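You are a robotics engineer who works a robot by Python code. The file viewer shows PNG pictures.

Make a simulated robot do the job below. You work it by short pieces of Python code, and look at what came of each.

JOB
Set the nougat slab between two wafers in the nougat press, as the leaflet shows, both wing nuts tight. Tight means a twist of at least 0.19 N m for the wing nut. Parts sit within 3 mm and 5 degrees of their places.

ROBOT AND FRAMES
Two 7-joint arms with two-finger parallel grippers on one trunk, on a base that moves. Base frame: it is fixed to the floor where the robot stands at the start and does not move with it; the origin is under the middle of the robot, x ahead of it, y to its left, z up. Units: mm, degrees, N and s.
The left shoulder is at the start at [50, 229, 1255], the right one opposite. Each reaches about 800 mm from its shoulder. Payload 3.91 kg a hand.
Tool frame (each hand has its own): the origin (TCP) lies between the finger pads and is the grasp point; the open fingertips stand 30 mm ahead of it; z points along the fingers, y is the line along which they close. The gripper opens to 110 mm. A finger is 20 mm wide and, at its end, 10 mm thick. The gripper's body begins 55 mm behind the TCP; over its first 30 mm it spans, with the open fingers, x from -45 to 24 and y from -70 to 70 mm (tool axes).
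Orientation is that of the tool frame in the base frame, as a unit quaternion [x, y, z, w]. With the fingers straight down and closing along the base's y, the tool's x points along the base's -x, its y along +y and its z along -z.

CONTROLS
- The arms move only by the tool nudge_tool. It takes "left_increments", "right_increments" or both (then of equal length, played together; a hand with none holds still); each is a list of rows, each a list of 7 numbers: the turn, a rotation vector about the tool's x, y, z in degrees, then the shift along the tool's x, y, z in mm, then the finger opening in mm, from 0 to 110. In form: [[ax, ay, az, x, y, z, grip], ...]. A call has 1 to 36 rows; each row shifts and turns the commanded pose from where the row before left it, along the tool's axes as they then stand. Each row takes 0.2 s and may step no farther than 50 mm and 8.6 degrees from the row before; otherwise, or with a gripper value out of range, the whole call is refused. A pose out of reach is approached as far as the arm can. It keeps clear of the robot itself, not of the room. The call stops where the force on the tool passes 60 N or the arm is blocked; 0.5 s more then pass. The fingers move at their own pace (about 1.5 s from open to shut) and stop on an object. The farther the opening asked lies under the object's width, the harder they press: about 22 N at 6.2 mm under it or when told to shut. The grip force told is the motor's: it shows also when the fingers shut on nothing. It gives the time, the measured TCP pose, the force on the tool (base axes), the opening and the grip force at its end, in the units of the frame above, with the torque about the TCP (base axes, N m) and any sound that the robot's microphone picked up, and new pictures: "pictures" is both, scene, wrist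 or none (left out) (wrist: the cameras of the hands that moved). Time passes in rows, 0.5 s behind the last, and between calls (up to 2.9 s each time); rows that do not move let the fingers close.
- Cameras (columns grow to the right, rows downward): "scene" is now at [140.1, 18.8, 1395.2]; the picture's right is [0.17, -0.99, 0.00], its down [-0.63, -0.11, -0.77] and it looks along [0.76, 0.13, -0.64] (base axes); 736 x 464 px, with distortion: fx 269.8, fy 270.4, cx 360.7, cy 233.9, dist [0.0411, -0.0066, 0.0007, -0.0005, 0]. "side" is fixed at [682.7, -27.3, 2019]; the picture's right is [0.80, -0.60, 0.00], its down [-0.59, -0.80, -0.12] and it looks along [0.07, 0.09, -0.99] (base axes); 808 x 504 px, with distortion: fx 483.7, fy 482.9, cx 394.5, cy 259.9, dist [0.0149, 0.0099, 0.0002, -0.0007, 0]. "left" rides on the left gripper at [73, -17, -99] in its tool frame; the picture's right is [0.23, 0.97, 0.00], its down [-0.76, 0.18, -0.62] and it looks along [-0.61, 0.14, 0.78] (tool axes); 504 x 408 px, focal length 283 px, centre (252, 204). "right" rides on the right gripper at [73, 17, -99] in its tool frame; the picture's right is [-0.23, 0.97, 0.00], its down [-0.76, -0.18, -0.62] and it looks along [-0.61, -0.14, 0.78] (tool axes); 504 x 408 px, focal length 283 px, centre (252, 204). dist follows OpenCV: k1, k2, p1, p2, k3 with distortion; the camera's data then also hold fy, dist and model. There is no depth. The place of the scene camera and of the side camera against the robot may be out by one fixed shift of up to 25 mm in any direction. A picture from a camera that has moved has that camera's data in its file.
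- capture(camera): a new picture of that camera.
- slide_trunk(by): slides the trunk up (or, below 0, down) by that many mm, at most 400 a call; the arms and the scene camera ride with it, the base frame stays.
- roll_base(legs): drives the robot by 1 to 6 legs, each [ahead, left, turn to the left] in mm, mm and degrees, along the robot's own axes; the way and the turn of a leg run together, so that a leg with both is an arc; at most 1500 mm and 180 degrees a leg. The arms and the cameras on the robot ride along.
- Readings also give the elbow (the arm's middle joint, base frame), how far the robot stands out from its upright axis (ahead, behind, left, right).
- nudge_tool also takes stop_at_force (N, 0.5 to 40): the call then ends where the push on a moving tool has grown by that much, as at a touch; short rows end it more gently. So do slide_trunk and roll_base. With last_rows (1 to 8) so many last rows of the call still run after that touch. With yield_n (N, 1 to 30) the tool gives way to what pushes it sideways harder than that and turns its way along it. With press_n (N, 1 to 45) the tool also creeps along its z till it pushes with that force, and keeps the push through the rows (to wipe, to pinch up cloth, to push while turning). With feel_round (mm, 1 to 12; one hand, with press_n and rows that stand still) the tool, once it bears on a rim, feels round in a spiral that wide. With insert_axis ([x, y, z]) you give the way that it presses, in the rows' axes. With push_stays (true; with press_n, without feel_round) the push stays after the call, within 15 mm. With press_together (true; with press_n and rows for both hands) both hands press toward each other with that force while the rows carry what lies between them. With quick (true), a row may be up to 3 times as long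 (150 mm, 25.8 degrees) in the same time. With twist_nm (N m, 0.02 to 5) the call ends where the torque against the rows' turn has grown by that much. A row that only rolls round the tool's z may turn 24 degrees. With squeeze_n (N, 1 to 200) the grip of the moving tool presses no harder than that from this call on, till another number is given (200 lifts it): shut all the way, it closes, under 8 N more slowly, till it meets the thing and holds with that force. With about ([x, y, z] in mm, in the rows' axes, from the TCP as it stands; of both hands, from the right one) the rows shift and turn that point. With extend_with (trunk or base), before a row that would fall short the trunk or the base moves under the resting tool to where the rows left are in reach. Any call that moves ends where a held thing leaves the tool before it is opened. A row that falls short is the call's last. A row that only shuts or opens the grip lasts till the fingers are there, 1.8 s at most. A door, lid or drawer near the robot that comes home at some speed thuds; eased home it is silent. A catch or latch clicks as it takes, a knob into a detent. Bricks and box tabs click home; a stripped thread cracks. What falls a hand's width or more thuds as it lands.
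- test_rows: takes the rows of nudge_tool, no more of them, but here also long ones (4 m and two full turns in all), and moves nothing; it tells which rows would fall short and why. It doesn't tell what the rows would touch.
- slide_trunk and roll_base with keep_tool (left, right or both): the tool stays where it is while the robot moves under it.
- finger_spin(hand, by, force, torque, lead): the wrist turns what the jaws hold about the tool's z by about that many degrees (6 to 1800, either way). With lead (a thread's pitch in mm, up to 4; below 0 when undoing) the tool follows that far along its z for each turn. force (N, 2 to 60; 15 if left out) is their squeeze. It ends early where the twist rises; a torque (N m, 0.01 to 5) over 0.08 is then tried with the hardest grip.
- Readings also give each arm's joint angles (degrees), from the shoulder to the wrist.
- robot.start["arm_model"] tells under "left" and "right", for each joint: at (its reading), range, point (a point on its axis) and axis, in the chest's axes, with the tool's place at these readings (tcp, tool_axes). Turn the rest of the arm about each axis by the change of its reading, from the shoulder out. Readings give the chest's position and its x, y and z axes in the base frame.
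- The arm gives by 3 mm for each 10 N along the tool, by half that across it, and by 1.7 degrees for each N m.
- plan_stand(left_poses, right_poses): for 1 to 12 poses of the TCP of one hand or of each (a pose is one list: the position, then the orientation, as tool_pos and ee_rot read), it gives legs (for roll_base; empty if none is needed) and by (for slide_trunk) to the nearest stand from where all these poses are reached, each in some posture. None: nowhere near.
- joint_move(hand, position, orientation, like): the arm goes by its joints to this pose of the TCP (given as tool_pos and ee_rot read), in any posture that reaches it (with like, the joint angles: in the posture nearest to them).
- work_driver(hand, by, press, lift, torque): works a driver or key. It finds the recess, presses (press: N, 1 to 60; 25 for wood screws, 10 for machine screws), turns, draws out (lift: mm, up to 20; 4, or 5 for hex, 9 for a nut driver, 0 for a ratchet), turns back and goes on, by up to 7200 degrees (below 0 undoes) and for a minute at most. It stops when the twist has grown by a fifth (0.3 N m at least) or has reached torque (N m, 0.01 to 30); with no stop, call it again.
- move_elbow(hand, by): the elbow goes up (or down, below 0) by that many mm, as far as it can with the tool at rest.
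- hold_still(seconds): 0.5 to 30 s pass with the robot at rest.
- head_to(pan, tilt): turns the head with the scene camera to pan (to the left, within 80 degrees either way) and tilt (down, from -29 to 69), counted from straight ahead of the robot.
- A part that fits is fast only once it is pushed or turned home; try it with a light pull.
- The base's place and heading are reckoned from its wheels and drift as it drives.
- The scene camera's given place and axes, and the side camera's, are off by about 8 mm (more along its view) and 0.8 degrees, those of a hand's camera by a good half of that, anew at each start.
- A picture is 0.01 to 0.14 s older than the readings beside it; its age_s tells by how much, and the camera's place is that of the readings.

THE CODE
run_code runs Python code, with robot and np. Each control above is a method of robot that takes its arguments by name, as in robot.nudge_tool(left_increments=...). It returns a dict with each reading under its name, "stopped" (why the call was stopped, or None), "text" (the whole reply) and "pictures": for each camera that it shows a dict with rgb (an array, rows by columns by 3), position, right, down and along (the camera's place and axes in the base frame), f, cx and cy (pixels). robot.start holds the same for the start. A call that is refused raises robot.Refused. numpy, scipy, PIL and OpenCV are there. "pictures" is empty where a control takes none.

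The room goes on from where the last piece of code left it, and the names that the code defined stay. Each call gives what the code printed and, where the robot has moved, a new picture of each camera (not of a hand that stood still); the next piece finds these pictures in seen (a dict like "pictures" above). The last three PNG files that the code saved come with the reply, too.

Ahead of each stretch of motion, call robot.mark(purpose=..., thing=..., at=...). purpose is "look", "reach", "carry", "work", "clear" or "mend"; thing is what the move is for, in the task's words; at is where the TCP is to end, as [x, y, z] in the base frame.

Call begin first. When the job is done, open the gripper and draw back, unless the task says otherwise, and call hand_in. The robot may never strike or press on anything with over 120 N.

Request:
begin()

```text
The code runs in /workdir/runs/start0.
time: 0.0
left_tool_pos: [477.0, 119.9, 1164.9]
left_ee_rot: [0.0, 1.0, 0.0, 0.0]
left_wrist_force: [0.1, 0.8, -0.8]
left_torque: [0.0, 0.0, 0.01]
left_opening: 109.9
left_finger_force: 0.2
left_joint angles: [94.2, 30.5, -77.8, 92.3, 94.3, -104.1, 62.8]
left_elbow: [326.6, 365.9, 1276.5]
right_tool_pos: [326.3, -134.2, 1202.2]
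right_ee_rot: [0.0, 1.0, 0.0, -0.001]
right_wrist_force: [-1.0, -0.3, -0.3]
right_torque: [0.0, -0.01, -0.02]
right_opening: 110.1
right_finger_force: 0.1
right_joint angles: [89.0, 37.4, -59.6, 123.8, -73.0, 114.9, -90.0]
right_elbow: [305.1, -404.0, 1261.9]
trunk travel left (down, up): [-475.0, 28.0]
robot x, y, heading: [-1.1, -2.0, 0.0]
stands out: [523.0, 295.0, 436.0, 473.0]
chest position: [0.3, 0.2, 1254.2]
chest axes: [[1.0, 0.0, 0.0], [0.0, 1.0, 0.0], [0.0, 0.0, 1.0]]
head pan, tilt: [9.6, 39.8]
at 0 s; pictures: scene, right, left, side
```

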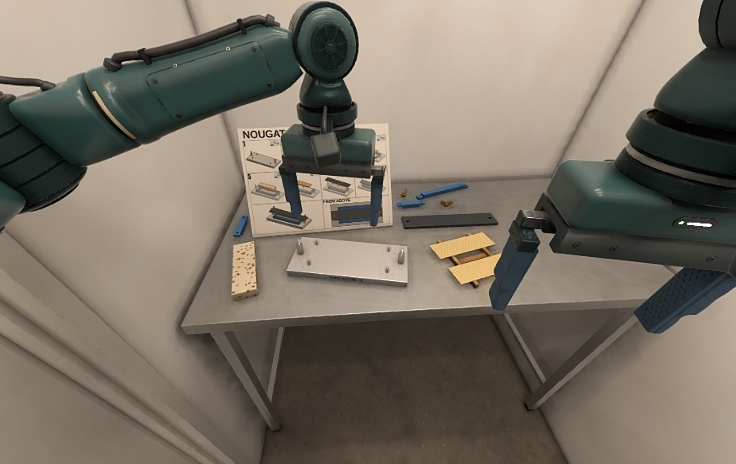

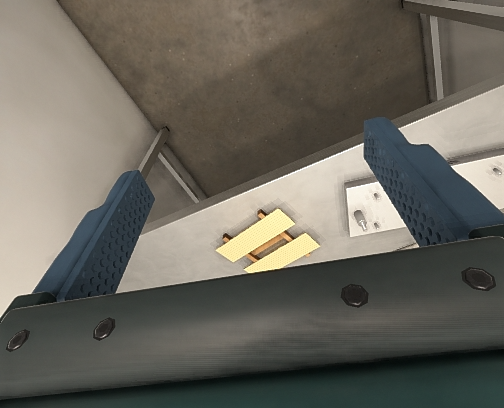

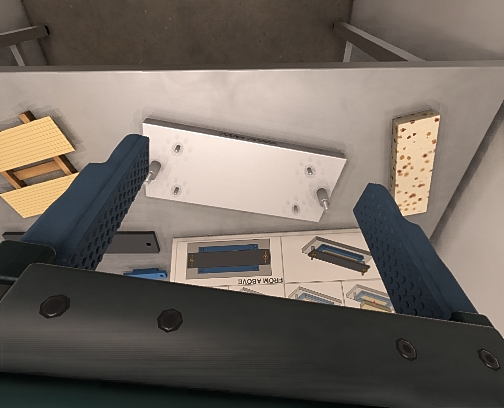

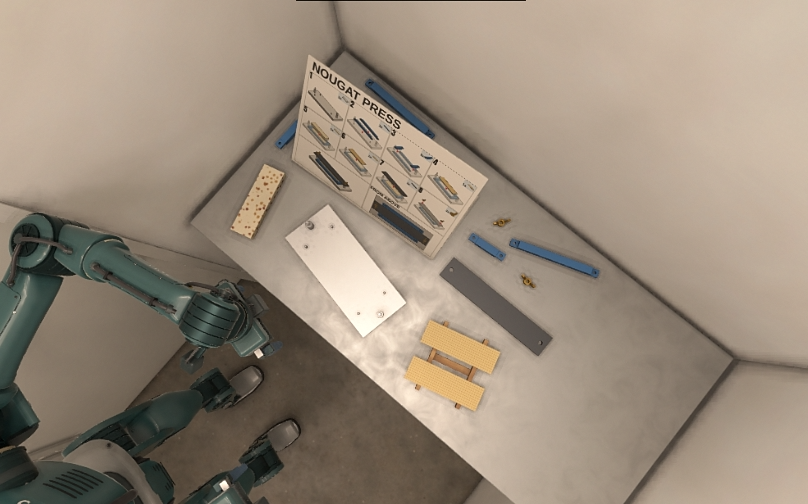

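```python
from PIL import Image
import cv2, json
print(robot.start.keys())
for k,v in robot.start['pictures'].items():
    print(k, {a:(b if a!='rgb' else b.shape) for a,b in v.items()})
print(json.dumps(robot.start['arm_model'],default=lambda o:np.array(o).tolist()))
def crop(p,box,s,name):
    im=Image.fromarray(p['rgb'] if isinstance(p,dict) else p).crop(box)
    im=im.resize((int(im.width*s),int(im.height*s)),Image.BICUBIC); im.save(name)
P=robot.start['pictures']
crop(P['side'],(280,45,500,270),5,'a.png')
crop(P['scene'],(225,115,510,310),5,'b.png')
crop(P['left'],(130,90,400,320),4,'c.png')
```

```text
dict_keys(['stopped', 'text', 'time', 'left_tool_pos', 'left_ee_rot', 'left_wrist_force', 'left_torque', 'left_opening', 'left_finger_force', 'left_joint angles', 'left_elbow', 'right_tool_pos', 'right_ee_rot', 'right_wrist_force', 'right_torque', 'right_opening', 'right_finger_force', 'right_joint angles', 'right_elbow', 'trunk travel left (down, up)', 'robot x, y, heading', 'stands out', 'chest position', 'chest axes', 'head pan, tilt', 'pictures', 'arm_model'])
scene {'position': array([ 140.1,   18.8, 1395.2]), 'right': array([ 0.1676, -0.9859,  0.    ]), 'down': array([-0.6312, -0.1073, -0.7682]), 'along': array([ 0.7573,  0.1287, -0.6402]), 'f': 269.8, 'cx': 360.7, 'cy': 233.9, 'fy': 270.4, 'dist': array([ 0.0411, -0.0066,  0.0007, -0.0005,  0.    ]), 'model': 'radial', 'age_s': 0.037, 'rgb': (464, 736, 3)}
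right {'position': array([ 251.1, -117.1, 1300.1]), 'right': array([ 2.277e-01,  9.737e-01, -6.000e-04]), 'down': array([ 0.761 , -0.1776,  0.6239]), 'along': array([ 0.6074, -0.1426, -0.7815]), 'f': 283.3, 'cx': 252.0, 'cy': 204.0, 'age_s': 0.046, 'rgb': (408, 504, 3)}
left {'position': array([ 403.2,  104.6, 1261.3]), 'right': array([-0.2276,  0.9737, -0.0012]), 'down': array([0.7615, 0.1787, 0.6231]), 'along': array([ 0.607 ,  0.1409, -0.7822]), 'f': 283.3, 'cx': 252.0, 'cy': 204.0, 'age_s': 0.024, 'rgb': (408, 504, 3)}
side {'position': array([ 682.7,  -27.3, 2019. ]), 'right': array([ 0.8036, -0.5952,  0.    ]), 'down': array([-0.5912, -0.7982, -0.1151]), 'along': array([ 0.0685,  0.0925, -0.9934]), 'f': 483.7, 'cx': 394.5, 'cy': 259.9, 'fy': 482.9, 'dist': array([ 0.0149,  0.0099,  0.0002, -0.0007,  0.    ]), 'model': 'radial', 'age_s': 0.078, 'rgb': (504, 808, 3)}
{"left": {"at": [94.19, 30.46, -77.84, 92.3, 94.31, -104.09, 62.76], "range": [[-66.0, 170.0], [-23.0, 147.0], [-147.0, 147.0], [2.0, 144.0], [-164.0, 164.0], [-115.0, 115.0], [-172.0, 172.0]], "point": [[50.0, 164.6, 0.0], [50.0, 229.0, 0.0], [129.9, 276.1, 5.9], [326.1, 369.3, 24.4], [386.3, 296.0, 49.3], [476.8, 120.1, 99.0], [476.8, 120.1, 44.0]], "axis": [[0.0, -1.0, 0.0], [-0.073, 0.0, 0.9973], [-0.8597, -0.507, -0.0629], [0.1779, -0.1816, -0.9671], [-0.444, 0.8623, -0.2436], [-0.8891, -0.4578, 0.0001], [0.0, 0.0002, 1.0]], "slides": [false, false, false, false, false, false, false], "tcp": [476.8, 120.0, -91.0], "tool_axes": [[-1.0, -0.0001, 0.0], [-0.0001, 1.0, -0.0002], [0.0, -0.0002, -1.0]]}, "right": {"at": [89.03, 37.37, -59.58, 123.81, -72.97, 114.88, -89.98], "range": [[-66.0, 170.0], [-23.0, 147.0], [-147.0, 147.0], [2.0, 144.0], [-164.0, 164.0], [-115.0, 115.0], [-172.0, 172.0]], "point":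 [[50.0, -164.6, 0.0], [50.0, -229.0, 0.0], [123.9, -285.4, -1.2], [307.0, -403.4, 5.8], [326.1, -318.8, 51.5], [326.0, -133.8, 137.3], [326.0, -133.7, 82.3]], "axis": [[0.0, -1.0, 0.0], [-0.0169, 0.0, -0.9999], [0.7946, -0.6069, -0.0134], [-0.2927, -0.4024, 0.8674], [-0.0003, 0.9072, 0.4208], [-1.0, -0.0003, 0.0], [0.0, 0.0002, -1.0]], "slides": [false, false, false, false, false, false, false], "tcp": [326.0, -133.7, -52.7], "tool_axes": [[-1.0, 0.0, 0.0], [0.0, 1.0, 0.0002], [0.0, 0.0002, -1.0]]}}
at 0 s; pictures: a.png, b.png, c.png
```

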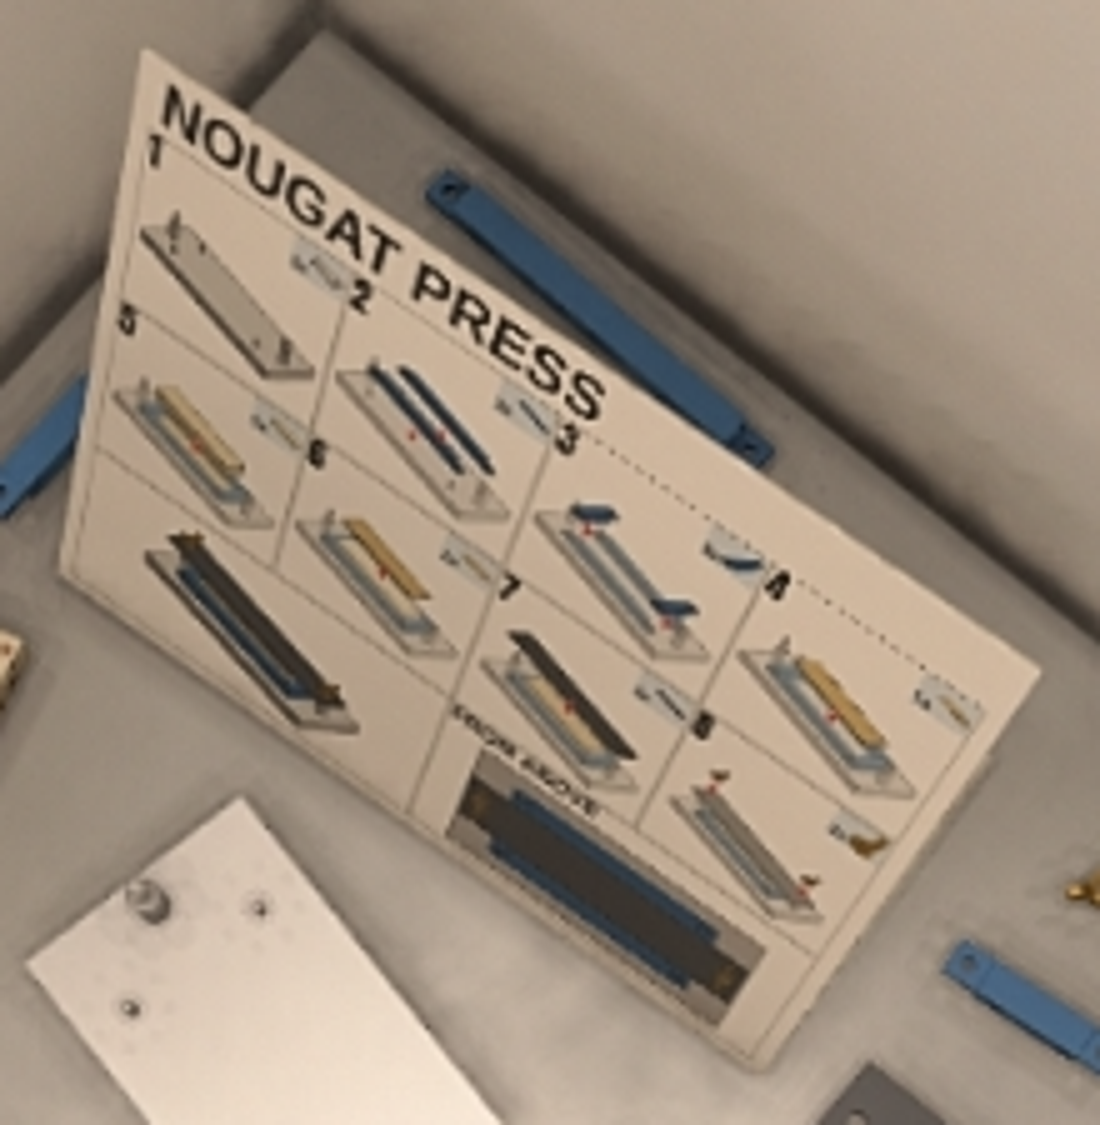

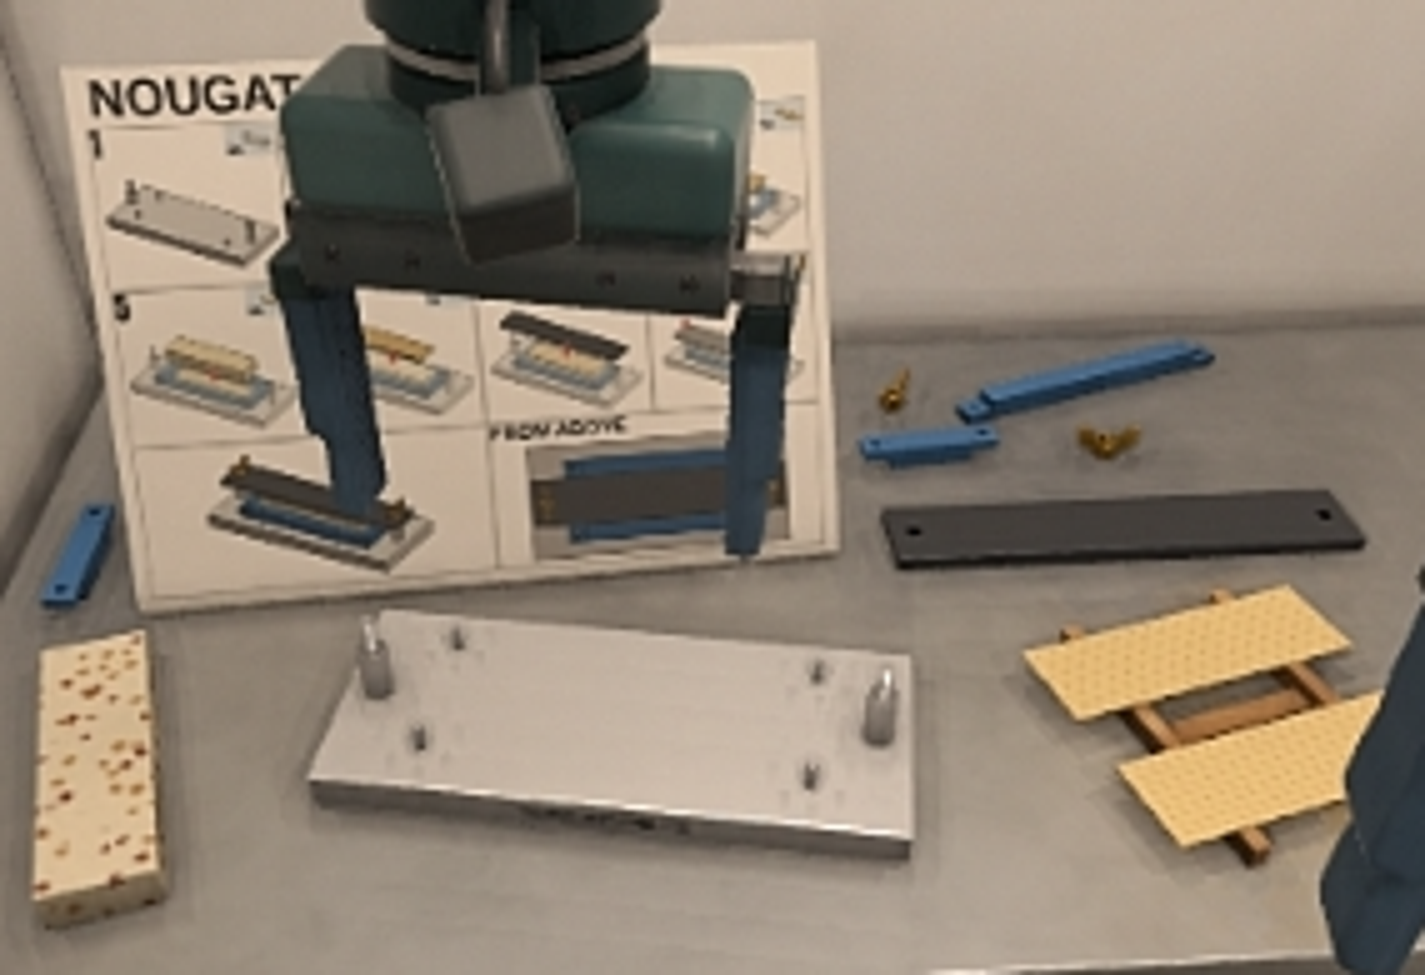

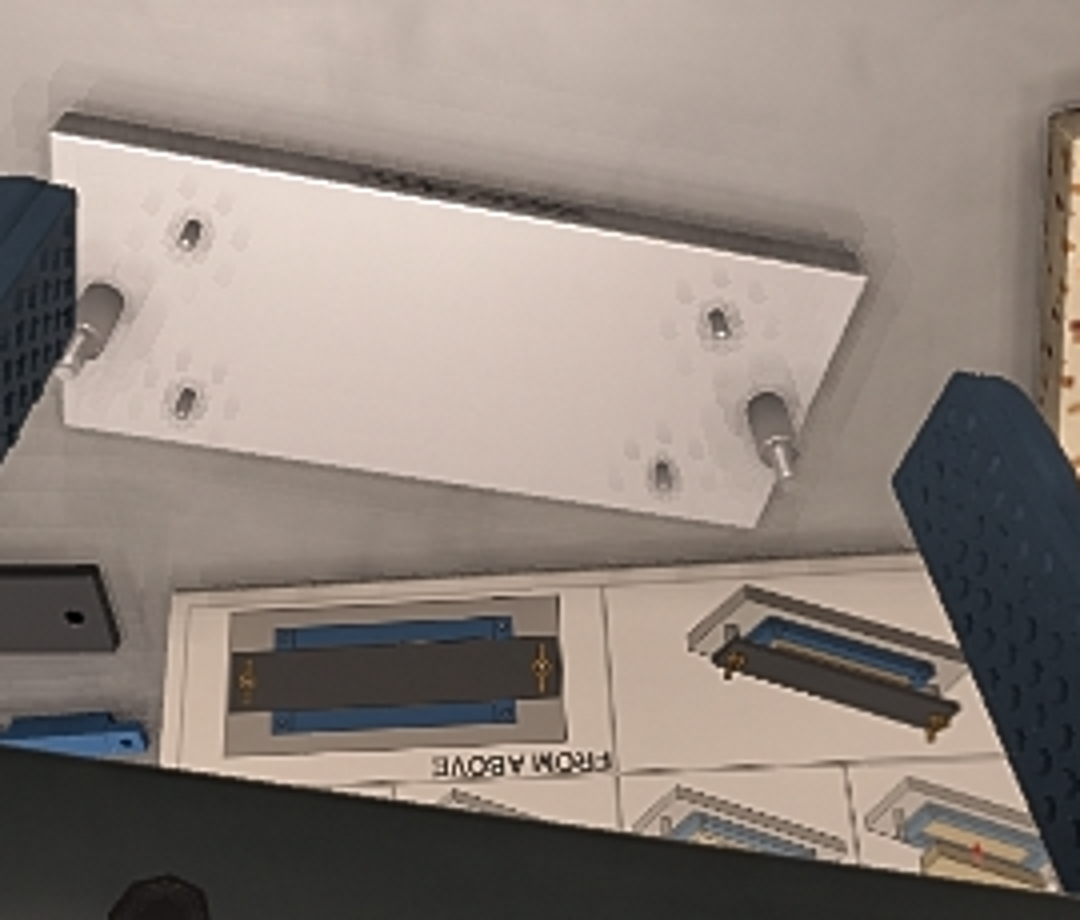

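```python
from scipy.spatial.transform import Rotation as Rot
from scipy.optimize import least_squares
from PIL import ImageDraw
np.set_printoptions(precision=2,suppress=True,linewidth=160)
def Kof(p): return np.array([[p['f'],0,p['cx']],[0,p.get('fy',p['f']),p['cy']],[0,0,1.]])
def Rof(p): return np.array([p['right'],p['down'],p['along']],float)  # world->cam
def ray(p,uv):
    d=p.get('dist',None)
    n=cv2.undistortPoints(np.array([[uv]],float),Kof(p),None if d is None else np.array(d,float))[0,0]
    v=Rof(p).T@np.array([n[0],n[1],1.]); return np.array(p['position'],float),v/np.linalg.norm(v)
def onz(p,uv,z):
    o,v=ray(p,uv); return o+v*(z-o[2])/v[2]
def proj(p,X):
    X=np.atleast_2d(np.array(X,float)); c=(X-p['position'])@Rof(p).T
    d=p.get('dist',None)
    uv,_=cv2.projectPoints(c,np.zeros(3),np.zeros(3),Kof(p),np.zeros(5) if d is None else np.array(d,float))
    return uv[:,0,:]
def tri(obs):
    A=np.zeros((3,3));b=np.zeros(3);rs=[]
    for p,uv in obs:
        o,v=ray(p,uv);M=np.eye(3)-np.outer(v,v);A+=M;b+=M@o;rs.append((o,M))
    X=np.linalg.solve(A,b); return X,[round(float(np.linalg.norm(M@(X-o))),1) for o,M in rs]
def avg(cam,n=6):
    ps=[robot.capture(camera=cam)['pictures'][cam] for i in range(n)]
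    q=dict(ps[-1]); q['rgb']=np.mean([p['rgb'].astype(float) for p in ps],0).round().astype(np.uint8); return q
def gcrop(p,box,s,name,step=10,pts=None,gain=1.0):
    a=p['rgb'] if isinstance(p,dict) else p
    if gain!=1: a=np.clip(a.astype(float)*gain,0,255).astype(np.uint8)
    im=Image.fromarray(a).crop(box)
    im=im.resize((int(im.width*s),int(im.height*s)),Image.BICUBIC); d=ImageDraw.Draw(im)
    if step:
        for u in range(-(-box[0]//step)*step,box[2],step):
            x=(u-box[0]+.5)*s; d.line([(x,0),(x,8)],fill=(255,0,0)); d.text((x+2,8),str(u),fill=(255,0,0))
        for v in range(-(-box[1]//step)*step,box[3],step):
            y=(v-box[1]+.5)*s; d.line([(0,y),(8,y)],fill=(255,0,0)); d.text((10,y-4),str(v),fill=(255,0,0))
    if pts is not None:
        for u,v in pts:
            x=(u-box[0]+.5)*s;y=(v-box[1]+.5)*s; d.ellipse([x-2,y-2,x+2,y+2],outline=(255,0,0))
    im.save(name)
r=robot.capture(camera='side'); print(r.keys(), r['text'])
S0=avg('side'); C0=avg('scene'); L0=avg('left'); R0=avg('right')
gcrop(S0,(420,195,620,375),6,'a.png')
gcrop(S0,(215,105,425,345),5,'b.png')
gcrop(S0,(395,305,525,425),8,'c.png')
```

```text
dict_keys(['stopped', 'text', 'taken', 'pictures']) taken
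at 0 s; pictures: a.png, b.png, c.png
```

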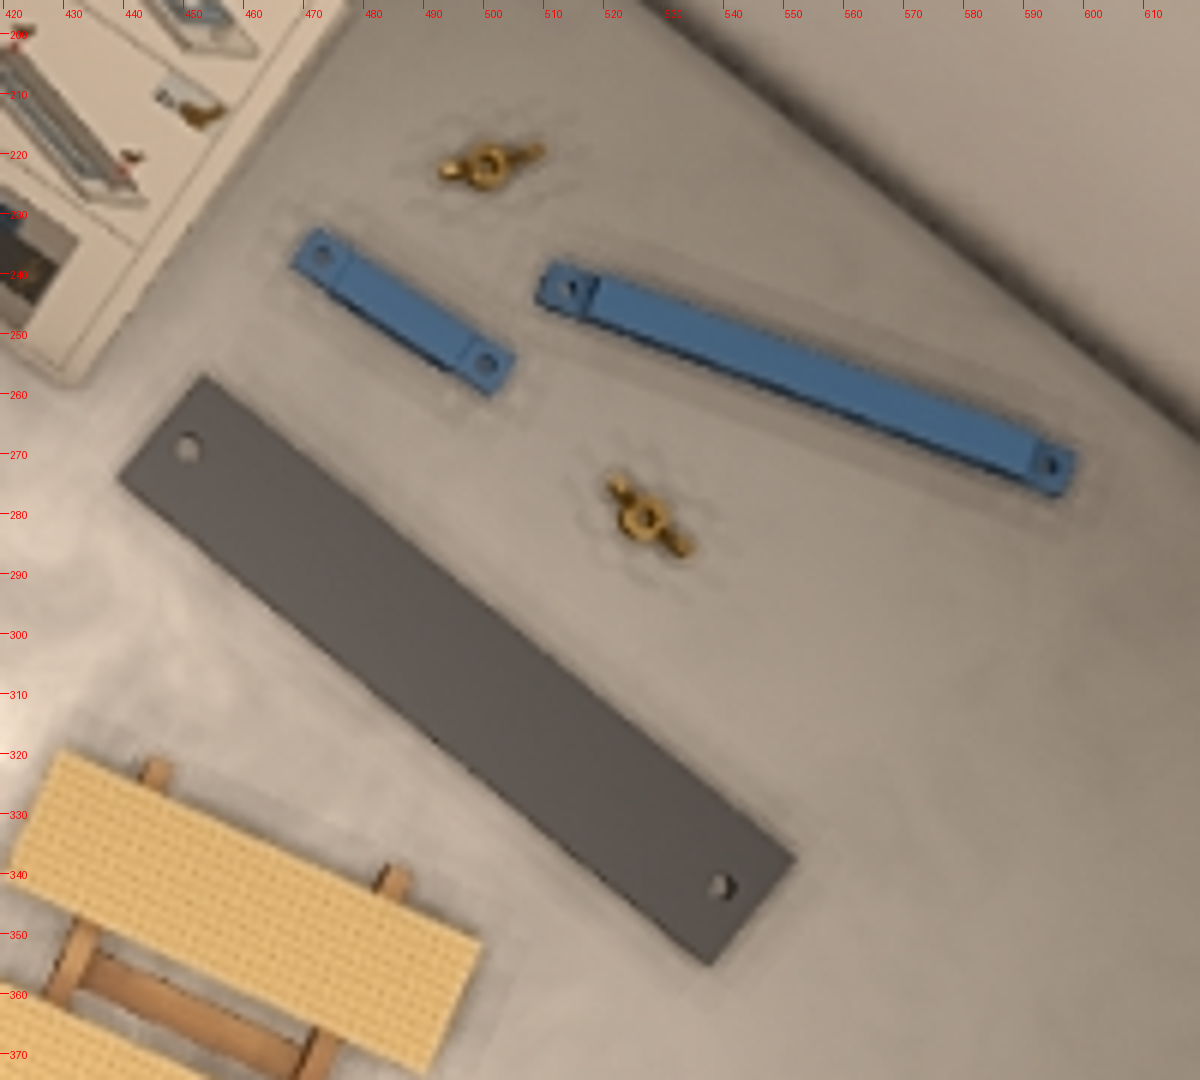

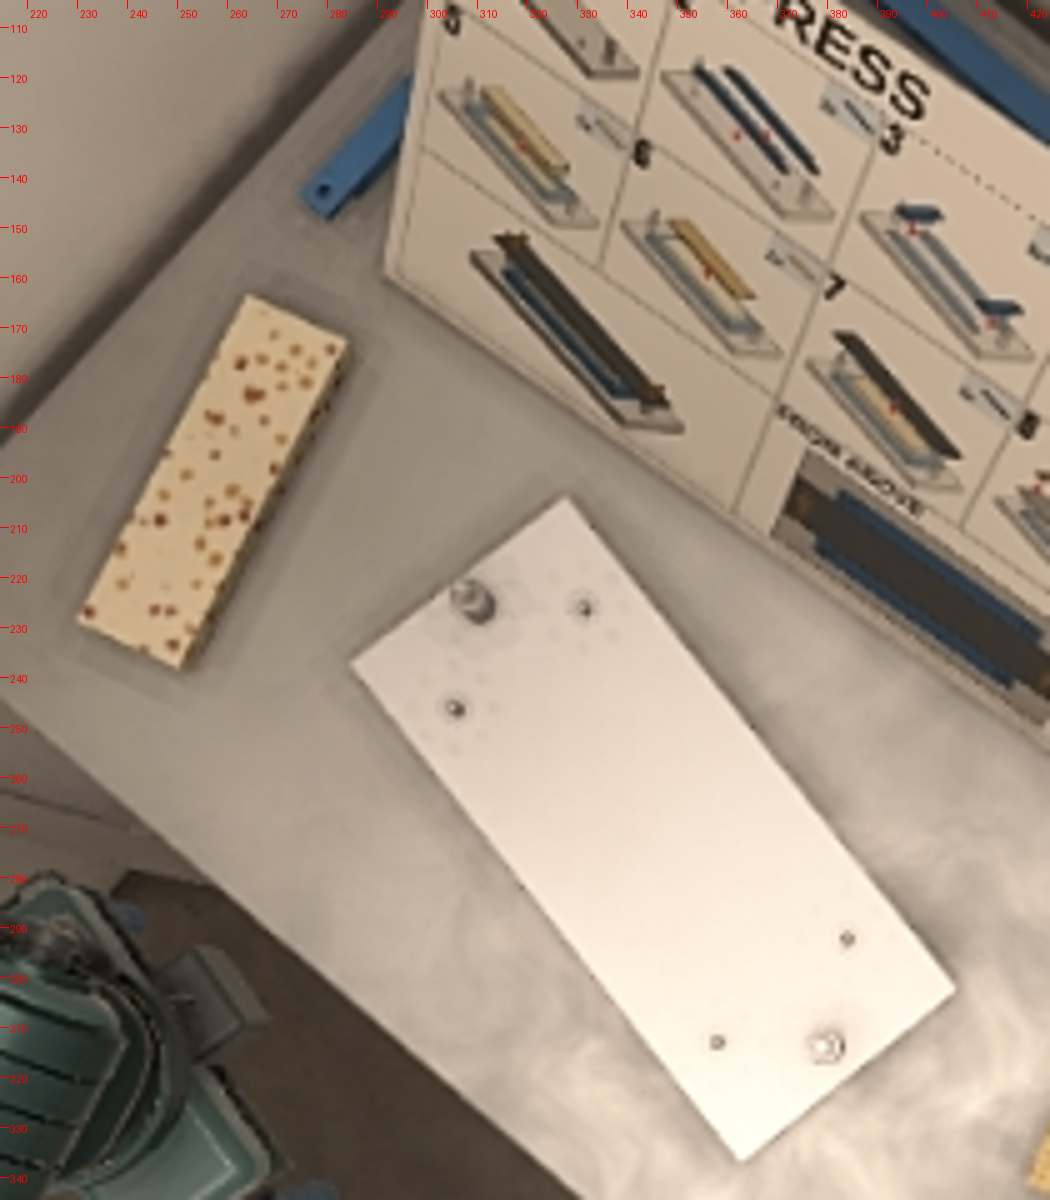

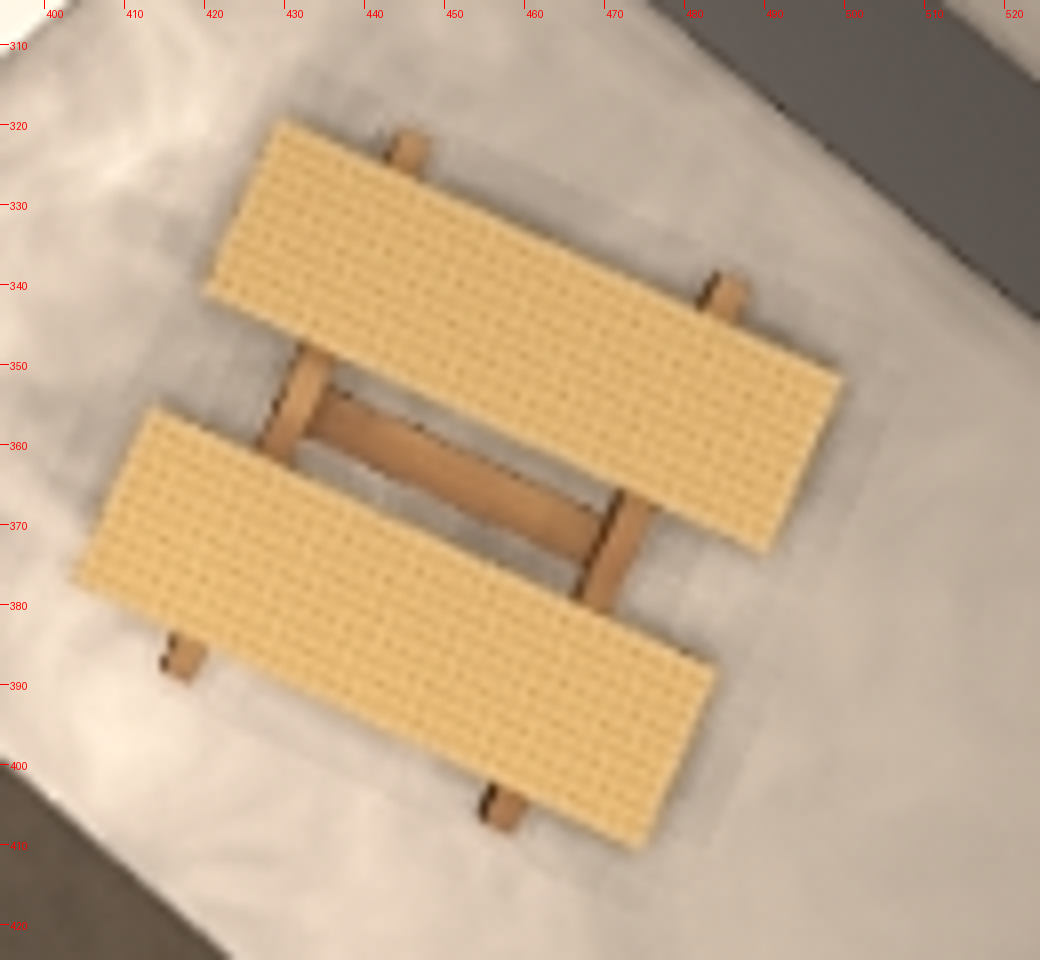

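```python
gcrop(C0,(390,170,520,300),9,'a.png')
gcrop(C0,(222,205,422,310),7,'b.png')
gcrop(L0,(130,100,450,240),4.5,'c.png')
```

```text
at 0 s; pictures: a.png, b.png, c.png
```

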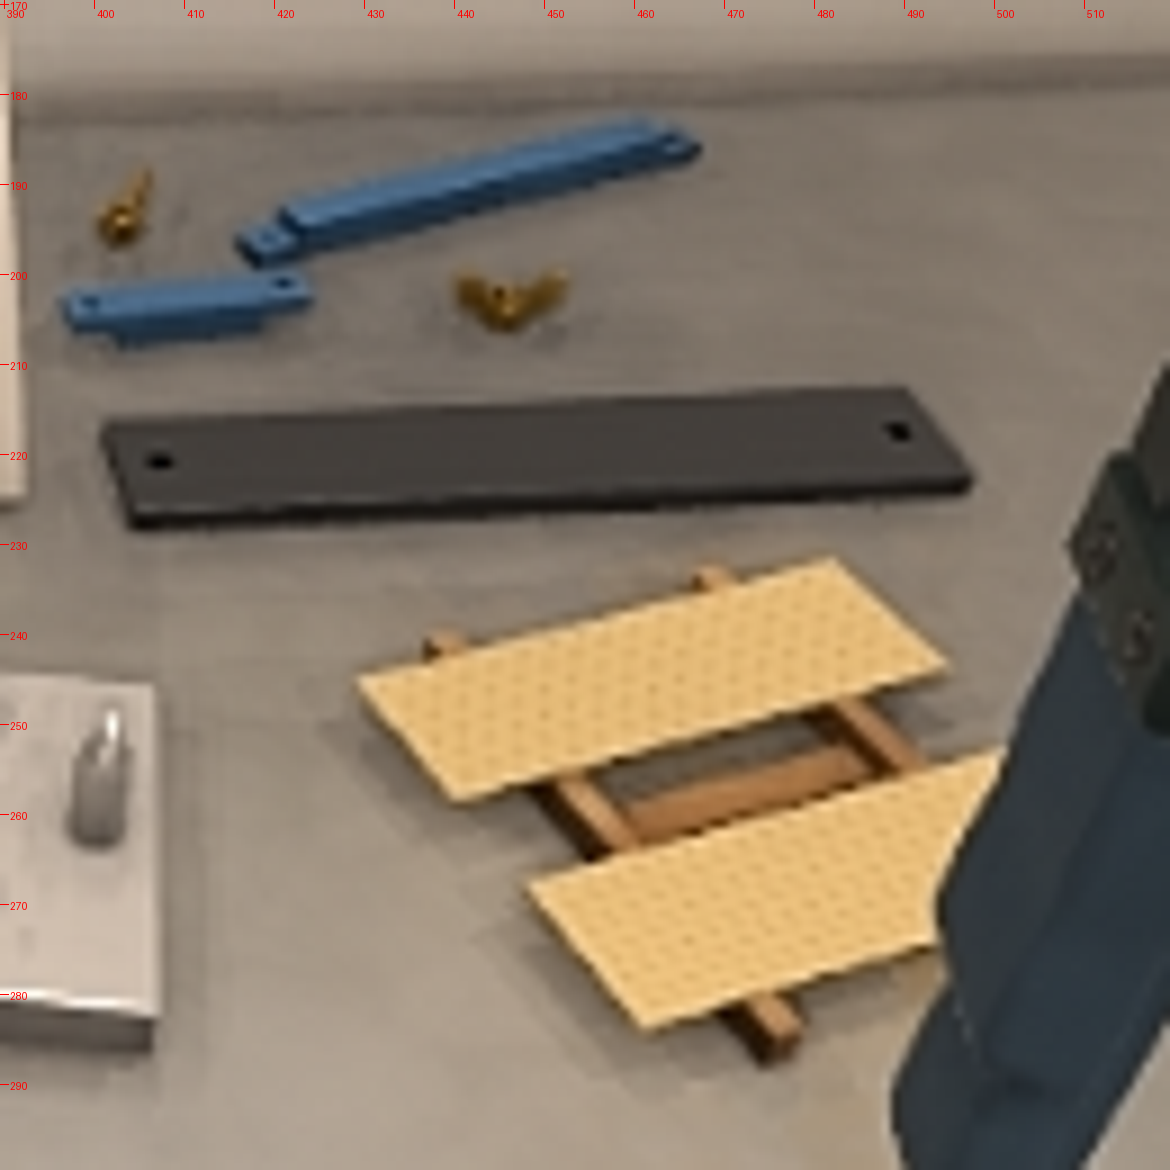

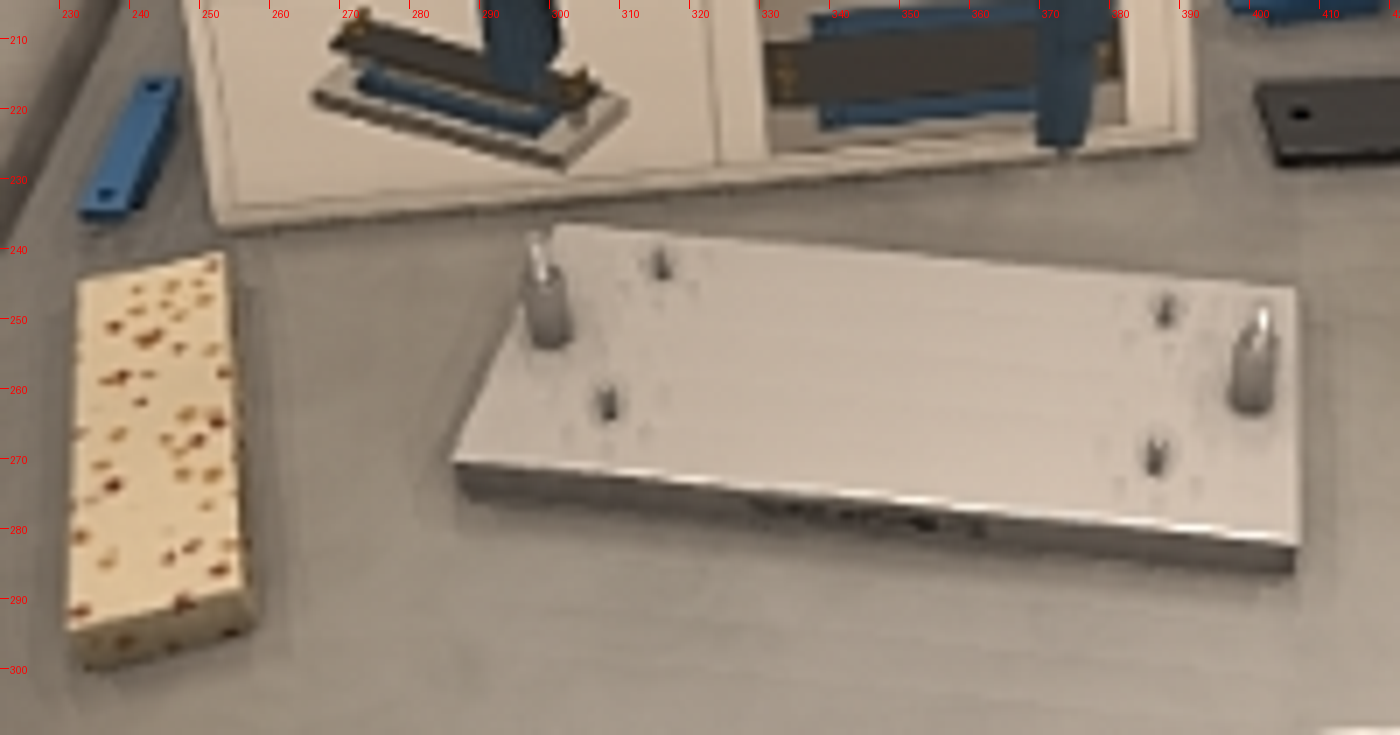

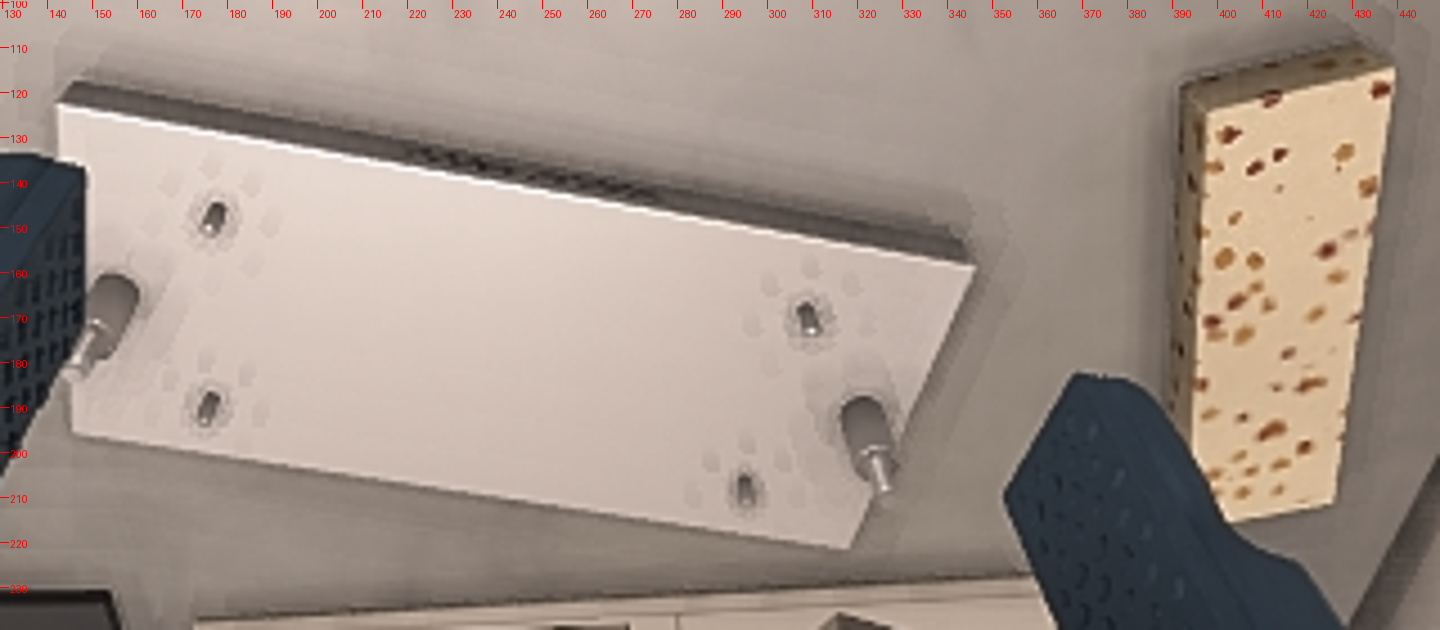

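```python
gcrop(R0,(205,160,400,290),6,'a.png')
gcrop(L0,(0,95,180,290),6,'b.png')
obs={
'NL':dict(S=(284.3,237.2),C=(286.3,270.3),L=(346,158.7)),
'NR':dict(S=(362.7,336.6),C=(407.1,282),L=(142,122.3)),
'FR':dict(S=(405.6,302.2),C=(406.6,245.6),L=(145.3,195.7)),
'FL':dict(S=(327.6,203.4),C=(300.5,236.5),L=(318,221.3)),
'nougNL':dict(S=(229.8,228.5),C=(231,294.5),L=(439.5,114.3)),
'nougNR':dict(S=(250.5,238.5),C=(256.3,288.5),L=(397.5,124)),
'nougFL':dict(S=(264,163.2),C=(232.5,244.7),L=(426,211)),
'nougFR':dict(S=(284,173),C=(253.5,240.5)),
'plH1':dict(S=(450.8,269),C=(407.3,220.8),L=(148,244)),
'plH2':dict(S=(539.8,342.2),C=(489.3,217.4)),
'w1a':dict(S=(429.6,319),C=(429,244.8)),
'w1b':dict(S=(420,341),C=(440,258.7)),
'w1c':dict(S=(490.4,373.7),C=(495.2,243.3)),
'w1d':dict(S=(500.2,351.7),C=(482,231.3)),
'w2a':dict(S=(413.3,355),C=(447.8,268)),
'w2b':dict(S=(403.7,377),C=(461.3,284)),
'sb1':dict(S=(473.2,237),C=(399.5,203)),
'sb2':dict(S=(500.5,255),C=(421,201)),
'lb1':dict(S=(514,242.5),C=(419.3,196)),
'lb2':dict(S=(594.3,272),C=(464,185.2)),
'sbL':dict(S=(279.2,142.7),C=(236.6,232.2)),
'leafBL':dict(S=(291.5,159.5),C=(252.5,237)),
'leafBR':dict(S=(432,259),C=(392.3,224.7),L=(172.5,236.7)),
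'leafTL':dict(S=(308.3,54.5),C=(237,128)),
'leafTR':dict(S=(488,178.5),C=(387.7,122.7)),
}
cams=dict(S=S0,C=C0,L=L0,R=R0)
for k,o in obs.items(): print(k,*tri([(cams[c],uv) for c,uv in o.items()]))
```

```text
NL [580.68 287.34 875.89] [7.5, 2.3, 6.7]
NR [596.09 -18.9  868.78] [3.6, 2.7, 5.7]
FR [724.77 -12.9  875.63] [4.7, 1.9, 6.3]
FL [711.69 293.41 877.81] [8.4, 3.0, 5.7]
nougNL [486.65 381.94 878.48] [8.7, 4.3, 5.8]
nougNR [512.8  333.53 877.17] [9.0, 3.6, 6.5]
nougFL [643.35 465.43 881.44] [9.8, 4.9, 5.3]
nougFR [670.41 415.31 878.32] [6.7, 6.7]
plH1 [859.74 -12.04 863.24] [6.0, 1.2, 7.0]
plH2 [ 921.12 -278.36  865.23] [1.7, 1.7]
w1a [745.02 -80.5  870.8 ] [1.9, 1.9]
w1b [ 696.13 -108.77  867.57] [1.4, 1.4]
w1c [ 782.41 -266.19  872.09] [0.8, 0.8]
w1d [ 831.74 -239.01  873.03] [1.7, 1.7]
w2a [ 663.99 -126.1   867.98] [0.6, 0.6]
w2b [ 615.61 -154.16  866.86] [0.3, 0.3]
sb1 [946.45  14.86 873.01] [3.3, 3.3]
sb2 [972.41 -58.8  872.66] [2.9, 2.9]
lb1 [1019.53  -54.17  863.83] [3.2, 3.2]
lb2 [1130.08 -225.    862.5 ] [2.9, 2.9]
sbL [704.61 487.73 871.45] [7.0, 7.0]
leafBL [704.72 440.29 859.04] [7.2, 7.2]
leafBR [838.32  34.32 855.6 ] [5.7, 2.2, 6.4]
leafTL [ 846.55  482.58 1131.83] [5.8, 5.8]
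leafTR [ 977.75   77.05 1130.24] [2.2, 2.2]
at 0 s; pictures: a.png, b.png
```

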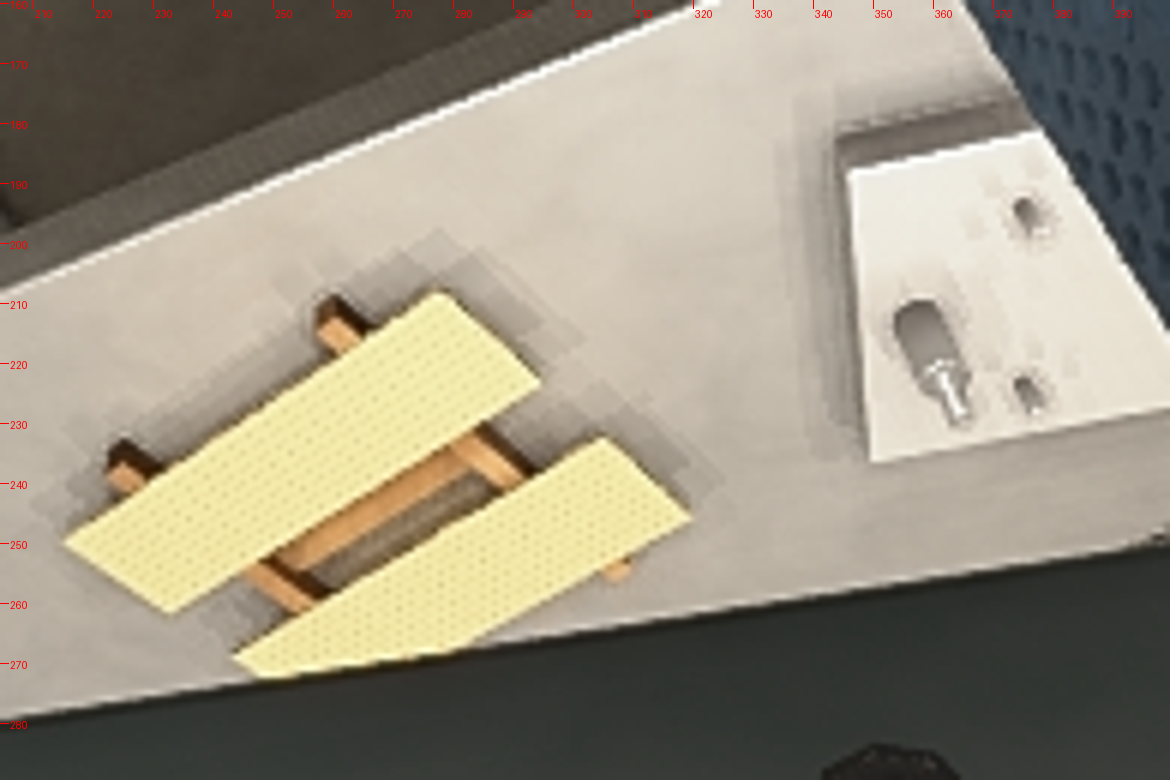

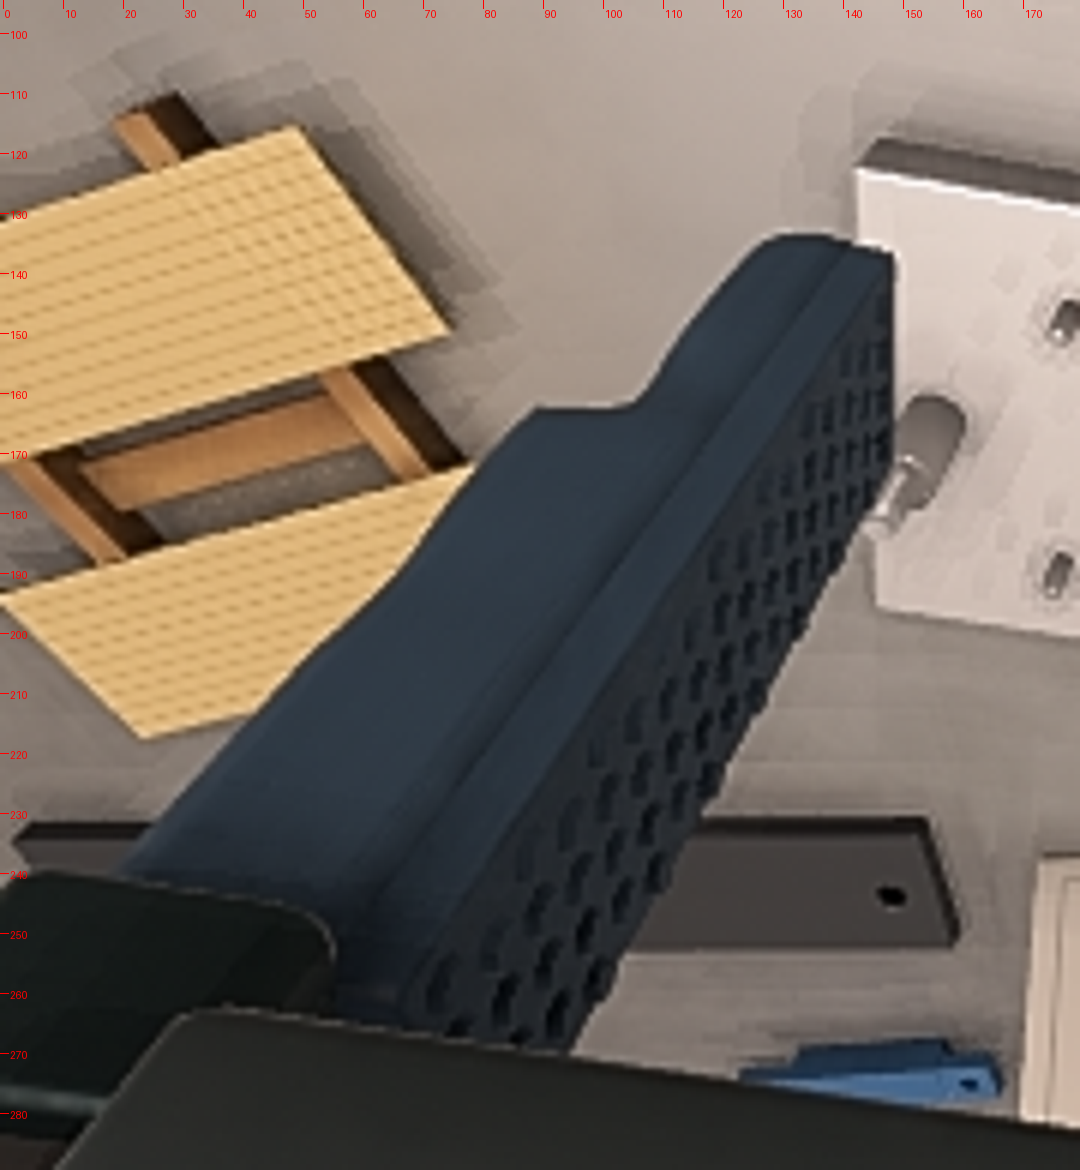

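```python
obs['NR']['R']=(346,187.7); obs['FR']['R']=(349.7,236.3)
obs['w2b'].update(R=(277.5,207.7),L=(48.7,115.2)); obs['w2a'].update(R=(294.7,223),L=(75,149.7))
obs['w1b']['R']=(305,232); obs['w1a']['R']=(320,245.7); obs['w1c'].update(R=(243,269),L=(-1.5,193.7)); obs['w1d']['L']=(23.3,217.5)
obs['w2c']=dict(S=(474.3,410.7),R=(214.7,249.7)); obs['w2d']=dict(S=(484.3,388),R=(232.5,261.7))
obs['sb1']['L']=(161,275)
obs['plA']=dict(S=(439,274),C=(403.5,226.3),L=(153.8,233))
obs['plB']=dict(S=(453.5,256.7),C=(400.5,216.3),L=(158.3,252.2))
obs['plC']=dict(S=(552.2,337.4),C=(490.5,212.5))
obs['plD']=dict(S=(537.7,355.4),C=(497.8,222.5),L=(1.5,235))
def pert(p,d):
    q=dict(p); Rm=Rot.from_rotvec(np.radians(d[3:])).as_matrix()
    q['position']=p['position']+d[:3]
    for k in('right','down','along'): q[k]=Rm@p[k]
    return q
names=list(obs); cn=['S','C','L','R']
levels=[['NL','NR','FR','FL'],['nougNL','nougNR','nougFL','nougFR'],['w1a','w1b','w1c','w1d','w2a','w2b','w2c','w2d'],['plA','plB','plC','plD','plH1','plH2'],['sb1','sb2','sbL'],['lb1','lb2'],['leafTL','leafTR'],['leafBL','leafBR']]
X0=np.array([tri([(cams[c],uv) for c,uv in obs[k].items()])[0] for k in names])
sig={'S':[14,14,16,.6,.6,.6],'C':[14,14,14,.6,.6,.6],'L':[3,3,3,.35,.35,.35],'R':[3,3,3,.35,.35,.35]}
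def res(x):
    d=x[:24].reshape(4,6);X=x[24:].reshape(-1,3);r=[]
    cc={c:pert(cams[c],d[i]) for i,c in enumerate(cn)}
    for i,k in enumerate(names):
        for c,uv in obs[k].items(): r+=list((proj(cc[c],X[i])[0]-uv)/0.4)
    for i,c in enumerate(cn): r+=list(d[i]/sig[c])
    for l in levels:
        z=np.array([X[names.index(k),2] for k in l]); r+=list((z-z.mean())/0.3)
    return np.array(r)
sol=least_squares(res,np.r_[np.zeros(24),X0.ravel()],loss='soft_l1')
d=sol.x[:24].reshape(4,6);print(d, sol.cost)
W={k:sol.x[24:].reshape(-1,3)[i] for i,k in enumerate(names)}
cc={c:pert(cams[c],d[i]) for i,c in enumerate(cn)}
for k in names: print(k,W[k],[np.round(proj(cc[c],W[k])[0]-uv,1).tolist() for c,uv in obs[k].items()])
for a,b in [('NL','NR'),('FL','FR'),('NL','FL'),('NR','FR'),('nougNL','nougFL'),('nougNL','nougNR'),('w1a','w1b'),('w1a','w1d'),('plH1','plH2'),('plA','plB'),('plA','plD'),('sb1','sb2'),('lb1','lb2')]:
    v=W[b]-W[a];print(a,b,round(np.linalg.norm(v),1),round(np.degrees(np.arctan2(v[1],v[0])),1))
```

```text
[[13.33  1.46 11.67  0.35  0.69  0.32]
 [ 4.38 11.2  -3.49 -0.43  0.23 -0.22]
 [-3.4  -0.78 -0.65 -0.28  0.05 -0.05]
 [ 1.91  0.29  0.47  0.31 -0.29 -0.05]] 23.476850242054404
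NL [578.8  292.32 873.03] [[0.2, -0.0], [-0.2, -0.4], [-0.1, -0.2]]
NR [591.48 -14.68 873.01] [[-0.1, 0.6], [-0.2, -0.1], [0.1, 0.1], [-0.1, 0.1]]
FR [723.76  -9.8  873.08] [[0.8, 0.2], [0.1, 0.1], [0.4, -0.2], [0.1, 0.1]]
FL [711.38 298.61 873.  ] [[-0.1, 0.0], [0.5, -0.1], [0.2, 0.0]]
nougNL [484.27 388.   874.4 ] [[0.1, 0.0], [-0.1, 0.1], [-0.0, 0.0]]
nougNR [510.2  338.8  874.38] [[-0.4, -0.1], [-0.0, -0.0], [-0.2, -0.0]]
nougFL [643.36 473.9  874.37] [[-0.2, 0.1], [-0.1, -0.1], [-0.1, 0.1]]
nougFR [669.34 424.31 874.39] [[-0.1, -0.1], [0.1, 0.1]]
plH1 [859.74  -8.7  859.49] [[0.4, 0.0], [0.1, -0.0], [0.3, -0.4]]
plH2 [ 924.1  -273.    859.43] [[0.0, -0.0], [-0.0, 0.1]]
w1a [745.45 -73.78 866.41] [[-0.0, -0.2], [0.1, 0.2], [-0.0, -0.0]]
w1b [ 695.2  -101.74  866.34] [[-0.4, -0.1], [0.1, -0.2], [-0.1, 0.1]]
w1c [ 784.43 -261.16  866.43] [[0.2, -0.0], [-0.0, 0.3], [0.0, 0.0], [0.0, -0.0]]
w1d [ 834.32 -233.67  866.41] [[0.1, -0.3], [0.1, 0.4], [-0.0, -0.0]]
w2a [ 663.74 -119.02  866.34] [[0.0, -0.2], [-0.2, -0.2], [0.2, -0.1], [-0.4, -0.1]]
w2b [ 614.55 -147.08  866.34] [[-0.1, 0.1], [-0.3, -0.2], [-0.0, -0.1], [-0.2, 0.0]]
sb1 [948.76  21.8  866.24] [[0.0, 0.2], [0.2, 0.1], [0.2, 0.1]]
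sb2 [975.23 -51.9  866.23] [[-0.0, -0.0], [0.0, -0.0]]
lb1 [1023.17  -47.22  855.96] [[0.0, -0.0], [-0.0, 0.1]]
lb2 [1134.32 -218.89  855.93] [[-0.0, 0.1], [-0.1, -0.1]]
sbL [704.16 497.82 866.25] [[0.2, 0.1], [-0.2, 0.0]]
leafBL [704.13 449.97 853.6 ] [[-0.0, -0.1], [0.1, 0.2]]
leafBR [836.89  37.9  853.56] [[-0.0, 0.5], [0.0, 0.3], [0.2, 0.9]]
leafTL [ 852.26  496.74 1122.63] [[0.2, 0.0], [-0.2, 0.2]]
leafTR [ 984.91   85.47 1122.56] [[-0.0, 0.0], [0.0, -0.2]]
w2c [ 702.5 -306.1  866.4] [[0.1, 0.0], [0.0, -0.1]]
w2d [ 752.53 -278.6   866.38] [[-0.0, -0.0], [-0.0, 0.0]]
plA [827.45   1.24 859.38] [[-0.9, -0.4], [0.4, 0.3], [-0.3, 0.3]]
plB [881.93  12.22 859.38] [[-0.2, 0.1], [0.7, -0.2], [0.2, 0.2]]
plC [ 954.54 -281.76  859.41] [[0.0, 0.2], [-0.2, -0.1]]
plD [ 901.37 -294.19  859.44] [[0.1, -0.2], [-0.1, -0.2], [-0.1, -0.4]]
NL NR 307.3 -87.6
FL FR 308.7 -87.7
NL FL 132.7 2.7
NR FR 132.4 2.1
nougNL nougFL 180.8 28.4
nougNL nougNR 55.6 -62.2
w1a w1b 57.5 -150.9
w1a w1d 182.9 -60.9
plH1 plH2 272.0 -76.3
plA plB 55.6 11.4
plA plD 304.5 -76.0
sb1 sb2 78.3 -70.2
lb1 lb2 204.5 -57.1
at 0 s; pictures: none, as the robot has not moved
```

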